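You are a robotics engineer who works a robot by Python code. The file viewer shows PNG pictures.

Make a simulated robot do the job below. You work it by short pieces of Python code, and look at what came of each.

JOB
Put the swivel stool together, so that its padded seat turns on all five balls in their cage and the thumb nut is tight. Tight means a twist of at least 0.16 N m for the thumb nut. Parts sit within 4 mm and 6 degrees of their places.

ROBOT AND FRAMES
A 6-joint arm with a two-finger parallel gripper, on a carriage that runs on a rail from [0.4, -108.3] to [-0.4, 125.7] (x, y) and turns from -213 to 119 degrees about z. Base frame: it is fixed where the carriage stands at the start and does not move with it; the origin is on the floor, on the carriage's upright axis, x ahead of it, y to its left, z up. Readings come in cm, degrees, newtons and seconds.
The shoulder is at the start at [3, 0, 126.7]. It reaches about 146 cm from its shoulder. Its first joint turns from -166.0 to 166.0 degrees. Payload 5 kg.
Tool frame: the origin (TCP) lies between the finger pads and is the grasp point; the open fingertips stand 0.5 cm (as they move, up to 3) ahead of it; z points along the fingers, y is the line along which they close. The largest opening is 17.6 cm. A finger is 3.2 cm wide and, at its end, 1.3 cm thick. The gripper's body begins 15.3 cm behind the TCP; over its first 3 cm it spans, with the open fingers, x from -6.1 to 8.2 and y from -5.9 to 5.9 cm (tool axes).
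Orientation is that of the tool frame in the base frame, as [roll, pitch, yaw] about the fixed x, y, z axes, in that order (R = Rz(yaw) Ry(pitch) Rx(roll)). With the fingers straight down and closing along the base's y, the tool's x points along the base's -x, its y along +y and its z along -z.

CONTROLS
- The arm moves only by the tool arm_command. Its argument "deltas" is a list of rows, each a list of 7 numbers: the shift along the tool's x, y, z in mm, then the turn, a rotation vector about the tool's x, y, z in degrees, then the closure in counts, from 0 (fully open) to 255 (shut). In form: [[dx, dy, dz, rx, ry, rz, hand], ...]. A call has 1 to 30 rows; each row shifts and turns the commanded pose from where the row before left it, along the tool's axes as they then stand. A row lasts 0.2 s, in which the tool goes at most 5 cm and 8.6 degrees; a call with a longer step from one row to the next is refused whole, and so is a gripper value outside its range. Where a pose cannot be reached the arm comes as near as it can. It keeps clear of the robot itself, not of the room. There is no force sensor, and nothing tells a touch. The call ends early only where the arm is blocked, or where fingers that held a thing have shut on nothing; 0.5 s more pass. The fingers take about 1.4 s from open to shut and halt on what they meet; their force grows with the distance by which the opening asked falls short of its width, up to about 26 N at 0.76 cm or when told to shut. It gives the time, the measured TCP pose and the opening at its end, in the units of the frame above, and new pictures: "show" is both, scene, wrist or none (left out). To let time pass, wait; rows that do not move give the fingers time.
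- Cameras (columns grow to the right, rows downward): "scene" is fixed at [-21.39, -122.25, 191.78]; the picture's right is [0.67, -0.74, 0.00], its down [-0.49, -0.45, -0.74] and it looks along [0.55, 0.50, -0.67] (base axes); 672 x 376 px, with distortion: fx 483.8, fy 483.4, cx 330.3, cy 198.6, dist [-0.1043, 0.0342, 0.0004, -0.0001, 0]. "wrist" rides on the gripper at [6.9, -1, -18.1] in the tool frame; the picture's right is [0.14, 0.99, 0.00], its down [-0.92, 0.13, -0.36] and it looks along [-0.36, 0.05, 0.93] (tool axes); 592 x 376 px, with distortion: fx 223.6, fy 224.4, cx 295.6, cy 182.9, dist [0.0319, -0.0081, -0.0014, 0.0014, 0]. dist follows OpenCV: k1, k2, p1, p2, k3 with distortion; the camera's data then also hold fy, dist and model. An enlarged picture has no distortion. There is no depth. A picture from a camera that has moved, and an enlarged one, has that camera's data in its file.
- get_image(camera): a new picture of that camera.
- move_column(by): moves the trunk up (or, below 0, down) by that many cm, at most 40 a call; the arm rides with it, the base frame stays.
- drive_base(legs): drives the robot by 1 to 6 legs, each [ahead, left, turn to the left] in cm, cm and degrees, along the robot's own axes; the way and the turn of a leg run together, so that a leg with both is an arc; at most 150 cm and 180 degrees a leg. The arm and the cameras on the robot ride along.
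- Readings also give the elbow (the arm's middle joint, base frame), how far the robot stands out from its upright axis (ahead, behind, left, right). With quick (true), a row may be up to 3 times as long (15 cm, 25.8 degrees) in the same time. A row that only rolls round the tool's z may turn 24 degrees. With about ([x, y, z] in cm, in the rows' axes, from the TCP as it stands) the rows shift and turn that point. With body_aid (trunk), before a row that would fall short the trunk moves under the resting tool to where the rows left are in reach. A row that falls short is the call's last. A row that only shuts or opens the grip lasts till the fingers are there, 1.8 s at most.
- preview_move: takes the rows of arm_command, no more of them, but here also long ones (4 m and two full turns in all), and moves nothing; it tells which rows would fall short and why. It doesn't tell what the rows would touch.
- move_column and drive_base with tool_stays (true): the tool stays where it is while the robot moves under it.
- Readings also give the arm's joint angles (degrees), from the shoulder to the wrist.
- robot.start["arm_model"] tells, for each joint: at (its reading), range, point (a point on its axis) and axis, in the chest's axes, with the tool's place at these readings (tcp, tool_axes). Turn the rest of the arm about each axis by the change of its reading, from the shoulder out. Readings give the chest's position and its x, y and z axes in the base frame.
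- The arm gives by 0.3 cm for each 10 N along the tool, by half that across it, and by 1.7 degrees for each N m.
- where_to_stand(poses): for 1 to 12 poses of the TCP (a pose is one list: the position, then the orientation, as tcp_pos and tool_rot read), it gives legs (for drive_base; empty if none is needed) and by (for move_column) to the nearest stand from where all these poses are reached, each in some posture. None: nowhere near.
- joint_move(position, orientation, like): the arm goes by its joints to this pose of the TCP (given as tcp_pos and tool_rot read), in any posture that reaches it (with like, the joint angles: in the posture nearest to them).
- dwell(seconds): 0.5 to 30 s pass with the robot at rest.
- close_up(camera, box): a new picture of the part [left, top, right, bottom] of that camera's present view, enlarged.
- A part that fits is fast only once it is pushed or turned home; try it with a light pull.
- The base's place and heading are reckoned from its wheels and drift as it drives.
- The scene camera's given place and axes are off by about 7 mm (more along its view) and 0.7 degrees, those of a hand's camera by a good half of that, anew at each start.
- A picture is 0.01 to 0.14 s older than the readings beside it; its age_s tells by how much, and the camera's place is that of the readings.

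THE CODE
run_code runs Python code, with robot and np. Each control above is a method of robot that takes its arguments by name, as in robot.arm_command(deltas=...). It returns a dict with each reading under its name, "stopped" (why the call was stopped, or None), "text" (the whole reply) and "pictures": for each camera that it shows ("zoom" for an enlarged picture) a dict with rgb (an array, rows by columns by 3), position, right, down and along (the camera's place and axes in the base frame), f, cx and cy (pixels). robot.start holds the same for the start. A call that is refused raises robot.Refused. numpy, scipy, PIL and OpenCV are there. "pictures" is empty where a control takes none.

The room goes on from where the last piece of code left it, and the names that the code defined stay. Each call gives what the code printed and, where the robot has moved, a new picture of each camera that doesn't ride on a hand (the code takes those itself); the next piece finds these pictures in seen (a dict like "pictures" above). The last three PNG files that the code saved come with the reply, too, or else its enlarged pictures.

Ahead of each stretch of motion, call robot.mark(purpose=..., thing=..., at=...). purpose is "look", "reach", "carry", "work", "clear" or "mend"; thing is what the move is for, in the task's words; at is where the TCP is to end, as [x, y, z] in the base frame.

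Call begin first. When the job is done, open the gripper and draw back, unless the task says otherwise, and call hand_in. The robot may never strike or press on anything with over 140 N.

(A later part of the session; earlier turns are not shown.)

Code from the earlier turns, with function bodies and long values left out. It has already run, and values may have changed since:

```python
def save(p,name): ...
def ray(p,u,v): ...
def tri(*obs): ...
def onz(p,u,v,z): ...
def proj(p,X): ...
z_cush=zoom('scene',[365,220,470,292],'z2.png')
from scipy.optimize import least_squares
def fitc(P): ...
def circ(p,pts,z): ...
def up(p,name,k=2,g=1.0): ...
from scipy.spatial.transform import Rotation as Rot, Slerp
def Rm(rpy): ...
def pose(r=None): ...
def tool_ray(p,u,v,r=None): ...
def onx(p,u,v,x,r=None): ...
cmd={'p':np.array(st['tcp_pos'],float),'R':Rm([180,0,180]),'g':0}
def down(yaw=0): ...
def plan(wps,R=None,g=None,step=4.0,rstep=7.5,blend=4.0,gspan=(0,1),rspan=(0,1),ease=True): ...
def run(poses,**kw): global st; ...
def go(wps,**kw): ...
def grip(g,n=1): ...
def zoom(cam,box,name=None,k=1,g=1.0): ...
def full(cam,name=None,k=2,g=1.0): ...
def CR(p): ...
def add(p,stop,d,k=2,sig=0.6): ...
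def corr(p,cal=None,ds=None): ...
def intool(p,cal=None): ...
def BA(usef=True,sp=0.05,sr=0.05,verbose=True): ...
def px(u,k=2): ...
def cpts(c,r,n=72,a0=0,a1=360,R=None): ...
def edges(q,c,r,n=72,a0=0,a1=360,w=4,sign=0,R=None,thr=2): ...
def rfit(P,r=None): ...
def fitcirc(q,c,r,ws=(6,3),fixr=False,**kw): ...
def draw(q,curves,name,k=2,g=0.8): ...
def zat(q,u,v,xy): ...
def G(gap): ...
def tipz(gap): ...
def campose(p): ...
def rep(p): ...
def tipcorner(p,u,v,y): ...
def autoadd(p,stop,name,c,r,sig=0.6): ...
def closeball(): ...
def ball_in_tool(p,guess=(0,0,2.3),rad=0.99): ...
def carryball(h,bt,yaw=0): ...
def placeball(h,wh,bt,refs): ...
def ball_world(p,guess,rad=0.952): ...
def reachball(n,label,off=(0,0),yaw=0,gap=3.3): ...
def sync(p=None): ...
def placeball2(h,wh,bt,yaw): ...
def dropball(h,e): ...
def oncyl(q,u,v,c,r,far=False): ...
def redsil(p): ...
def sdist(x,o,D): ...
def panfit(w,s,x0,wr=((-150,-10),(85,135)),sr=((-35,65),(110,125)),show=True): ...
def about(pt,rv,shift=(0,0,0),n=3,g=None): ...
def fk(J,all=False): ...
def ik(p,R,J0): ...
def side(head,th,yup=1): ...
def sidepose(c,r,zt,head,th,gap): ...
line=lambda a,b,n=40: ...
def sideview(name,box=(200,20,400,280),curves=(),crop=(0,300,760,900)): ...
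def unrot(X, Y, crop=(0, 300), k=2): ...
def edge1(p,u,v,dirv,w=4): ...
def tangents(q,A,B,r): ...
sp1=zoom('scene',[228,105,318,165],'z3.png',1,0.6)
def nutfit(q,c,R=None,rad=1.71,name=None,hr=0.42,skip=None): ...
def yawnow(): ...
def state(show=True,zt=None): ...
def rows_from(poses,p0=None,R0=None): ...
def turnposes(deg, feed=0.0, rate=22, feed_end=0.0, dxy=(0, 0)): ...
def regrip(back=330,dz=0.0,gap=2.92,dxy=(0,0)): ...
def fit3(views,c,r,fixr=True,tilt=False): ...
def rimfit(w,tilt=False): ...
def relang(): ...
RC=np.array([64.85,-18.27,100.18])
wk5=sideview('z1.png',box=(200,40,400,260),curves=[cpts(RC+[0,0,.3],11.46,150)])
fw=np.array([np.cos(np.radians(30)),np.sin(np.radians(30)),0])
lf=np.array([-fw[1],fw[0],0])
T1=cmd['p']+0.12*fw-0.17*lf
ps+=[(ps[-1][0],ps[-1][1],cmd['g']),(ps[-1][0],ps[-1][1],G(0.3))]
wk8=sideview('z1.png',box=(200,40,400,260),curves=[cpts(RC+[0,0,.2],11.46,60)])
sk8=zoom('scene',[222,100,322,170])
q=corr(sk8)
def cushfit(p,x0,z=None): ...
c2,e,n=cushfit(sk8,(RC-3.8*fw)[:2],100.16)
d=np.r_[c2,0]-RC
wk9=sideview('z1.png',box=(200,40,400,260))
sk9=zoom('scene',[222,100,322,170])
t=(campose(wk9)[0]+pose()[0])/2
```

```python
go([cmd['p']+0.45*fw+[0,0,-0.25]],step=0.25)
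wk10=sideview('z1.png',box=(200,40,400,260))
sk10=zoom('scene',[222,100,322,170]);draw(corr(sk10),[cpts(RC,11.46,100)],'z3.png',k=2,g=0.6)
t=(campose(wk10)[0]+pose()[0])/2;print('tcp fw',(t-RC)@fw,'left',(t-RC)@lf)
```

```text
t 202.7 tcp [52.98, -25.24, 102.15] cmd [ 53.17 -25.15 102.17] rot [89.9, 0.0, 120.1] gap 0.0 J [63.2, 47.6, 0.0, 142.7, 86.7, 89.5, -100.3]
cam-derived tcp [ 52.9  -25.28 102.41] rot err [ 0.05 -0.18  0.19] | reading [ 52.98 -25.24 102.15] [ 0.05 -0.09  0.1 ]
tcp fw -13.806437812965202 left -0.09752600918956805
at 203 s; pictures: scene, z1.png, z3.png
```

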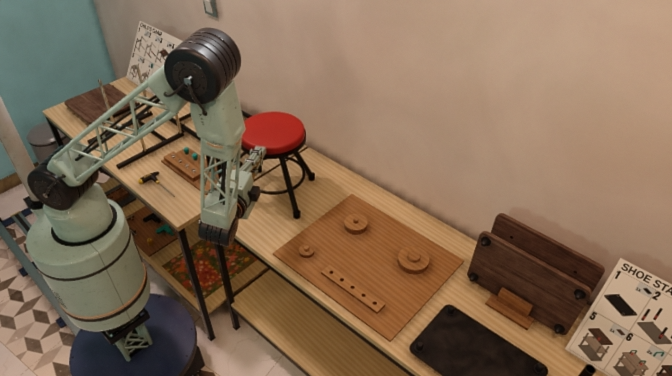

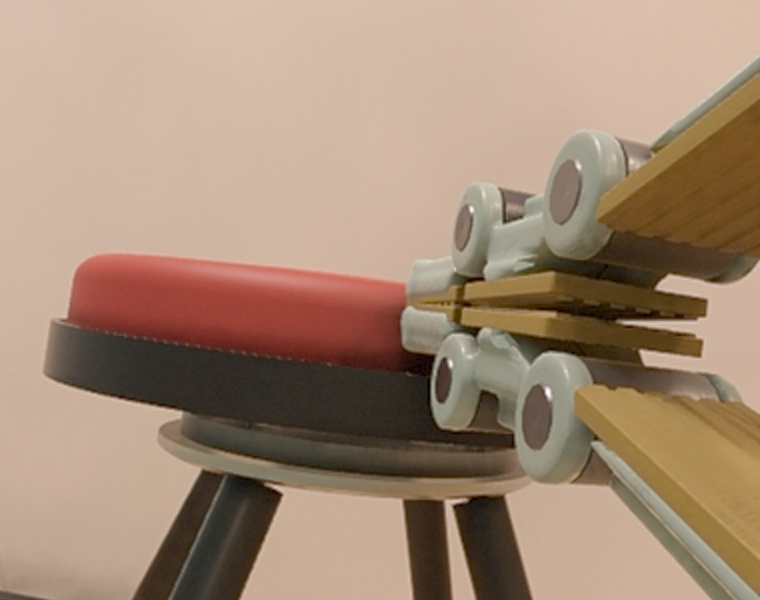

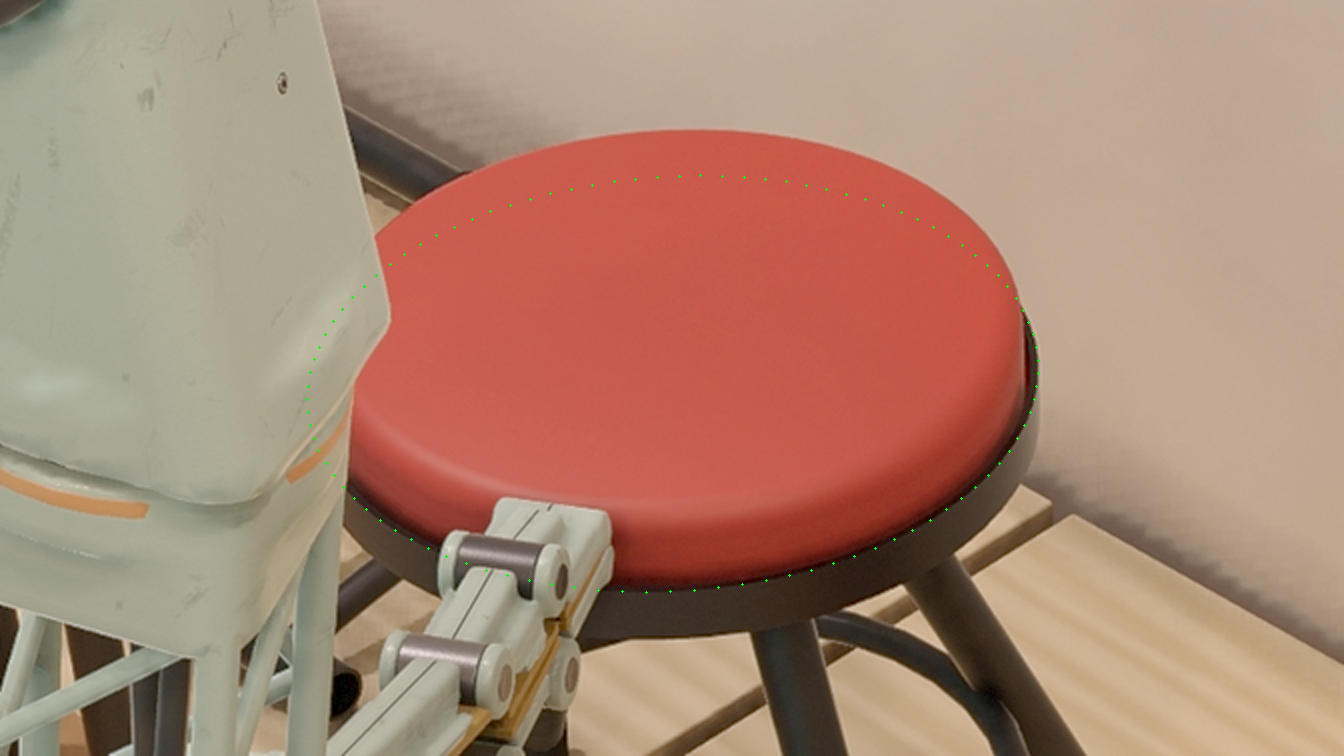

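```python
def sd2(c,tilt,sh,o,D):
    r,H,f1,f0=sh;R=Rot.from_rotvec([tilt[0],tilt[1],0],degrees=True).as_matrix();o=R.T@(o-c);D=D@R
    def F(t):
        P=o+D*t[:,None];rr=np.hypot(P[:,0],P[:,1]);zz=P[:,2]-H/2;f=np.where(zz>0,f1,f0);a_=rr-r+f;b_=abs(zz)-H/2+f
        return np.minimum(np.maximum(a_,b_),0)+np.hypot(np.maximum(a_,0),np.maximum(b_,0))-f
    t0=-D@o;lo,hi=t0-14,t0+14
    for i in range(40):
        m1,m2=lo+(hi-lo)/3,hi-(hi-lo)/3;k=F(m1)<F(m2);hi=np.where(k,m2,hi);lo=np.where(k,lo,m1)
    return F((lo+hi)/2)
def rays(p,E=None):
    q=corr(p);E=redsil(p) if E is None else E;return np.array(q['position']),np.array([ray(q,u,v)[1] for u,v in E])
# shape from the in-hand picture and the pedestal picture
A_=rays(wk5);B_=rays(z_cush);t,R=campose(wk5);c0=t+R@[0,-2.02,11]
y=np.r_[11,4,1,.4,c0,70.9,-75.5]
f=lambda y,A,B:np.r_[sd2(y[4:7],(0,0),y[:4],*A),sd2(np.r_[y[7:9],76.88],(0,0),y[:4],*B)]
for th in (0.8,0.25):
    r_=f(y,A_,B_);n=len(A_[1]);A2=(A_[0],A_[1][abs(r_[:n])<th]);B2=(B_[0],B_[1][abs(r_[n:])<th]);S=least_squares(lambda y:f(y,A2,B2),y,loss='cauchy',f_scale=0.04);y=S.x
SH=y[:4];print('shape',y,np.median(abs(S.fun)))
def seatfit(ws,ss,dzw):
    V=[]
    if ws is not None: o,D=rays(ws);V.append((o-[0,0,dzw],D))
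    V.append(rays(ss));x=np.r_[RC[:2],98.7,0,0]
    for th in (0.6,0.3,0.12):
        V2=[(o,D[abs(sd2(x[:3],x[3:],SH,o,D))<th]) for o,D in V]
        S=least_squares(lambda x:np.concatenate([sd2(x[:3],x[3:],SH,o,D) for o,D in V2]+[(x[:2]-RC[:2])*0.2]),x,loss='cauchy',f_scale=0.04);x=S.x
    return x,np.median(abs(S.fun)),[len(D) for o,D in V2]
q=corr(wk10);zr=[oncyl(q,*edge1(q,*unrot(*P),(1,0)),RC,11.46)[2] for P in ((150,343),(250,357),(350,367))];print('rim z in wrist frame',zr)
print(seatfit(wk10,sk10,np.mean(zr)-RC[2]))
q=corr(sp1);print('floor',oncyl(q,*edge1(q,333,97,(0,1)),RC,11.17,True))
```

```text
shape [ 10.99   3.77   0.92   0.4   61.59 -20.   102.61  70.87 -75.49] 0.02238912170324278
rim z in wrist frame [np.float64(100.48739656430624), np.float64(100.46996640963611), np.float64(100.5234003703416)]
(array([ 64.86, -18.15,  98.82,  -0.61,  -0.  ]), np.float64(0.016167853331301163), [20, 80])
floor [ 72.43 -10.06  98.6 ]
at 203 s; pictures: none, as the robot has not moved
```

```python
p=cmd['p'];Tt=np.array([64.95,-18.25,107.0])
robot.mark(purpose='reach',thing='seat pad centre',at=[64.85,-18.27,105.5])
ps=plan([p-2.2*fw+[0,0,0.6],p-1.5*fw+[0,0,9],Tt+[0,0,4.5],Tt],R=down(-60),rspan=(0.2,0.92),blend=4)
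pv=robot.preview_move(deltas=rows_from(ps[:30]))['text'];print(len(ps),pv);assert 'every row' in pv
print('least tip clearance',min(max(np.hypot(*(q_+2.7*R_[:,2]-RC)[:2])-11.0,(q_+2.7*R_[:,2])[2]-1.4-102.9) for q_,R_,_ in ps[1:]))
run(ps)
wt1=zoom('wrist',[120,0,480,320],'z1.png',1,0.6);rep(wt1)
st1=zoom('scene',[228,105,318,165],'z3.png',2,0.6)
print(seatfit(None,st1,0),seatfit(wt1,st1,0))
```

```text
19 every row is in reach
least tip clearance -1.4210854715202004e-14
t 207.0 tcp [64.84, -18.23, 107.07] cmd [ 64.95 -18.25 107.  ] rot [180.0, 0.0, 120.2] gap 0.0 J [16.4, 19.9, 0.0, 111.7, -0.2, 48.3, 43.5]
cam-derived tcp [ 64.97 -18.28 107.1 ] rot err [-0.1  -0.09  0.33] | reading [ 64.84 -18.23 107.07] [-0.  -0.   0.2]
(array([ 65.66, -17.33,  98.13,  -0.37,   0.34]), np.float64(0.01252907725263197), [101]) (array([ 64.98, -18.25,  98.74,   0.49,   0.18]), np.float64(0.02182491999237801), [114, 86])
at 207 s; pictures: scene, z1.png, z3.png
```

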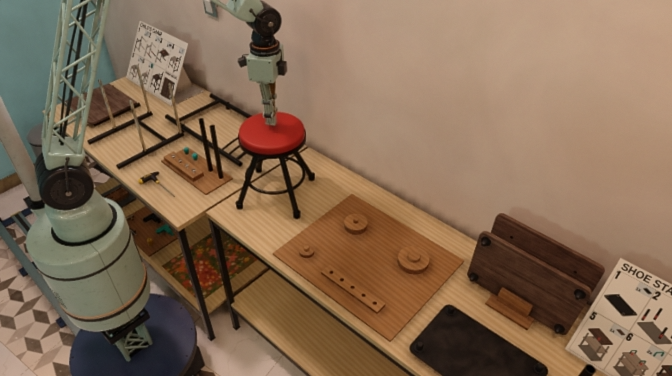

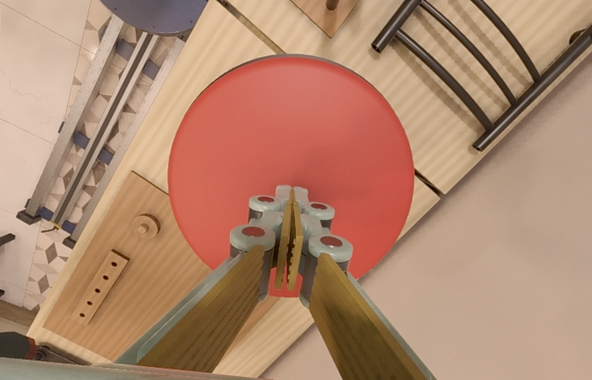

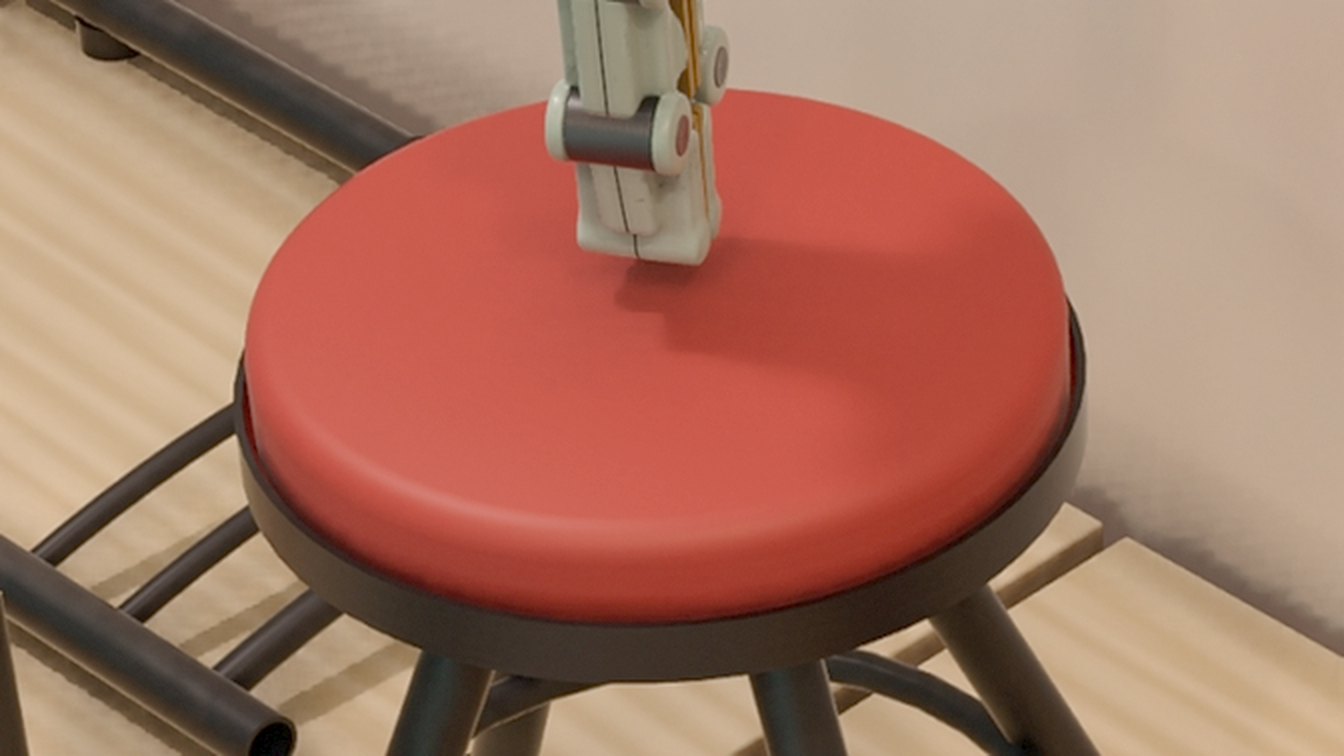

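```python
robot.mark(purpose='work',thing='press the seat pad home',at=[64.85,-18.27,105.3])
go([[64.92,-18.25,104.75]],step=0.5)
def topedge(p): return [round(float(edge1(p,u,v,(0,1),w=8)[1]),2) for u,v in ((400,48),(470,74),(190,80))]
st2=zoom('scene',[228,105,318,165],'z3.png',2,0.6);print(topedge(st1),topedge(st2))
wt2=zoom('wrist',[120,0,480,320]);rep(wt2)
```

```text
t 208.5 tcp [64.74, -18.11, 105.63] cmd [ 64.92 -18.25 104.75] rot [179.9, 0.0, 120.2] gap 0.0 J [16.4, 20.6, 0.0, 112.8, 0.0, 46.4, 43.3]
[48.1, 71.5, 78.8] [50.3, 73.7, 81.4]
cam-derived tcp [ 64.88 -18.27 105.65] rot err [-0.02 -0.16  0.24] | reading [ 64.74 -18.11 105.63] [ 0.05 -0.09  0.2 ]
at 209 s; pictures: scene, z3.png
```

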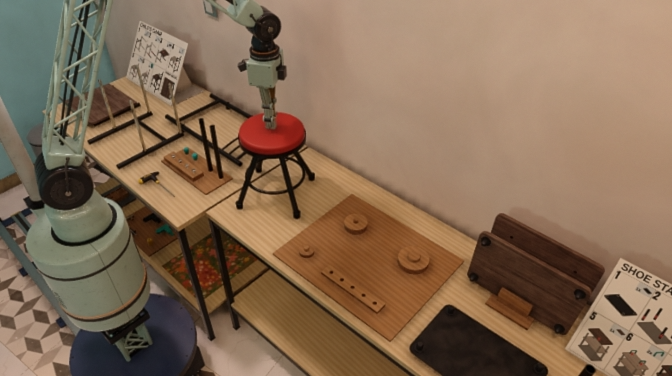

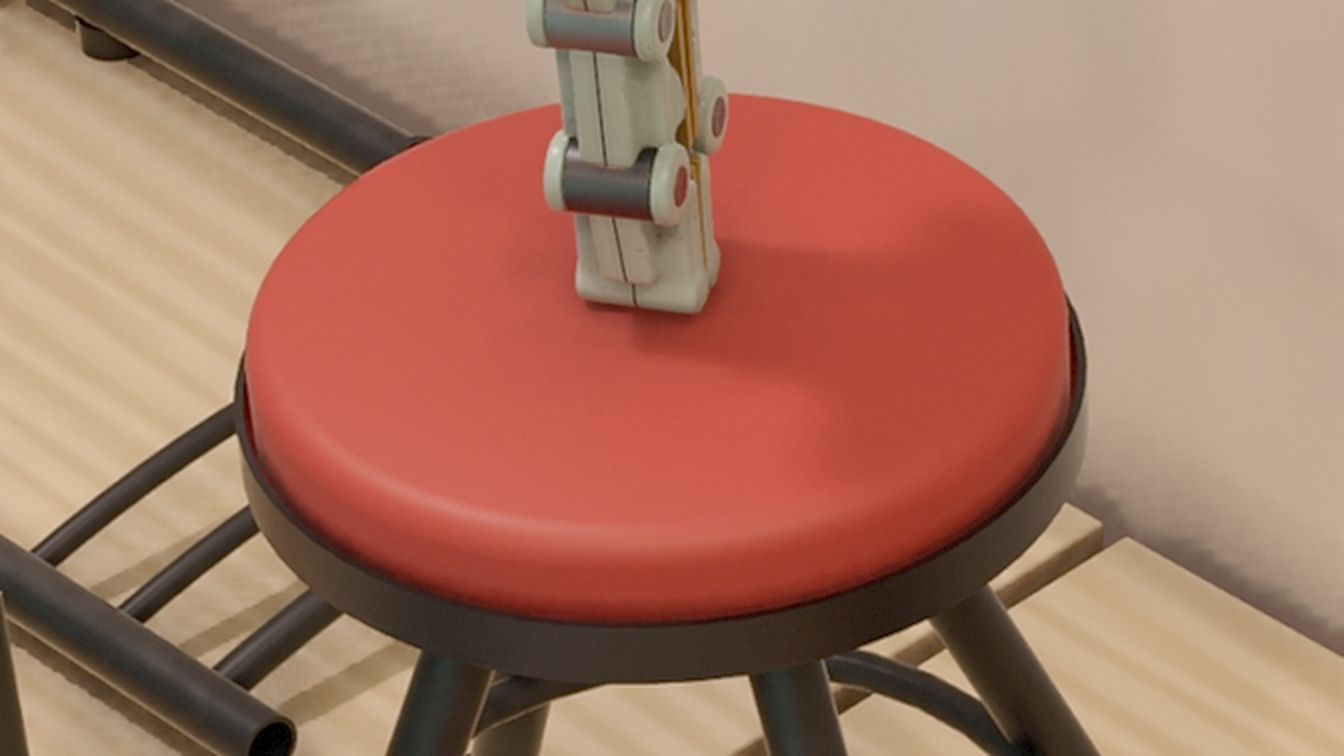

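```python
go([[64.92,-18.25,104.25]],step=0.3)
st3=zoom('scene',[228,105,318,165]);
def panedge(p): return [round(float(edge1(p,u,v,(0,1),w=6)[1]),2) for u,v in ((300,341),(350,340),(190,316))]
for p in (sp1,st1,st2,st3): print(topedge(p),panedge(p))
up(st3,'z3.png',1,0.6)
```

```text
t 209.5 tcp [64.75, -18.12, 105.62] cmd [ 64.92 -18.25 104.25] rot [180.0, 0.0, 120.2] gap 0.0 J [16.4, 20.7, 0.0, 112.7, -0.1, 46.5, 43.4]
[49.4, 78.0, 73.6] [342.8, 340.6, 316.4]
[48.1, 71.5, 78.8] [342.8, 340.1, 316.0]
[50.3, 73.7, 81.4] [342.8, 340.2, 316.0]
[50.5, 73.7, 81.5] [342.8, 340.2, 316.0]
at 210 s; pictures: scene, z3.png
```

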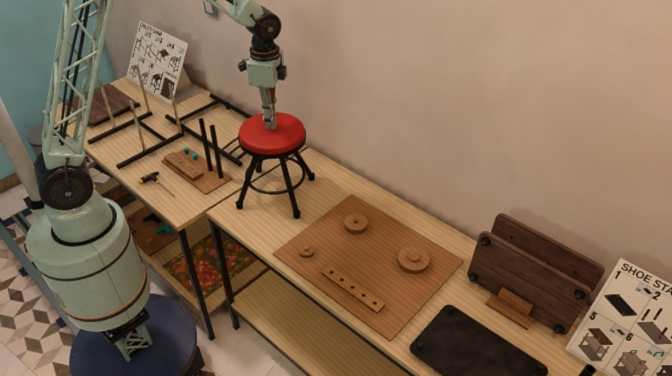

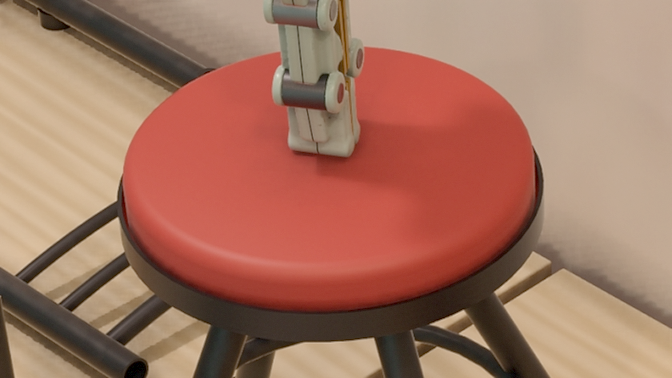

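```python
robot.mark(purpose='clear',thing='swivel stool',at=[60,-33,122])
ps=[(cmd['p']+[0,0,z],cmd['R'],cmd['g']) for z in (0.7,1.6)];sv=dict(cmd);cmd['p']=ps[-1][0]
ps+=plan([[64.92,-18.25,117],[60,-33,122]],g=0,gspan=(0.15,0.9),blend=6,step=3.5);cmd.update(sv)
run(ps)
st4=zoom('scene',[228,105,318,165],'z3.png',1,0.6);print(topedge(st4),panedge(st4))
s_=zoom('scene',[200,110,360,230],'z2.png',2,0.7)
wf=full('wrist','z1.png',1,0.8)
```

```text
t 212.3 tcp [59.89, -32.96, 121.78] cmd [ 60. -33. 122.] rot [179.9, 0.0, 120.2] gap 17.57 J [30.1, 14.8, 0.0, 99.4, 0.1, 65.7, 29.5]
[45.3, 73.4, 81.3] [342.8, 340.2, 315.9]
at 212 s; pictures: scene, z3.png, z2.png, z1.png
```

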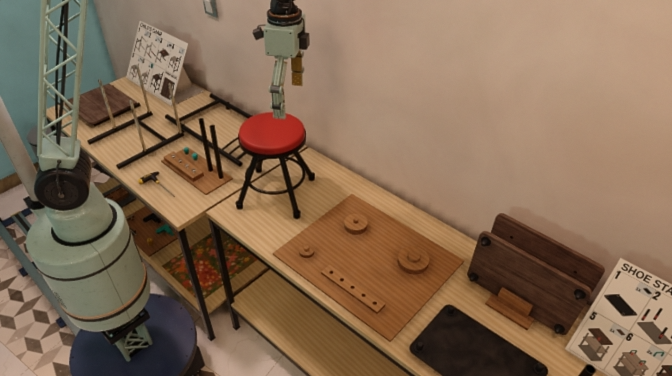

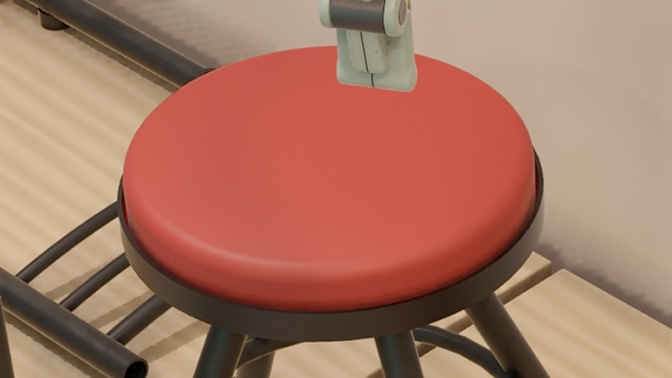

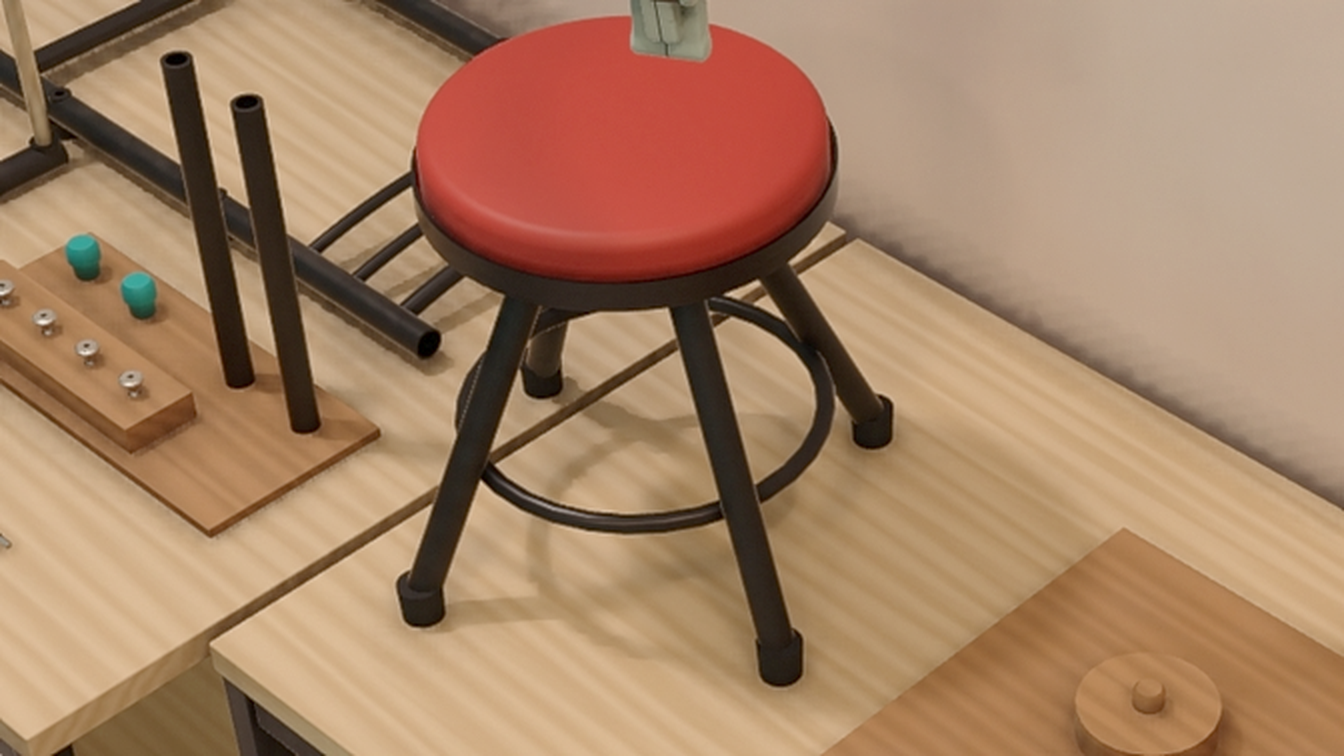

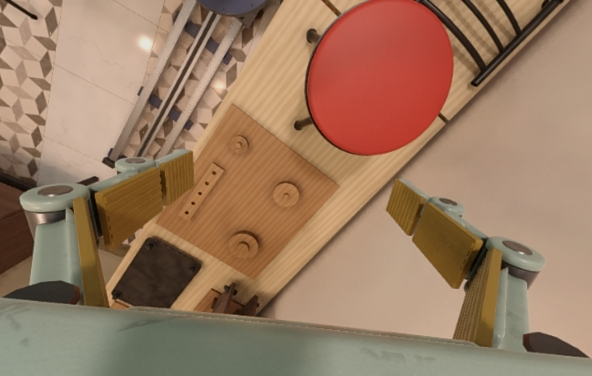

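Request:
hand_in()

```text
Handed in.
```

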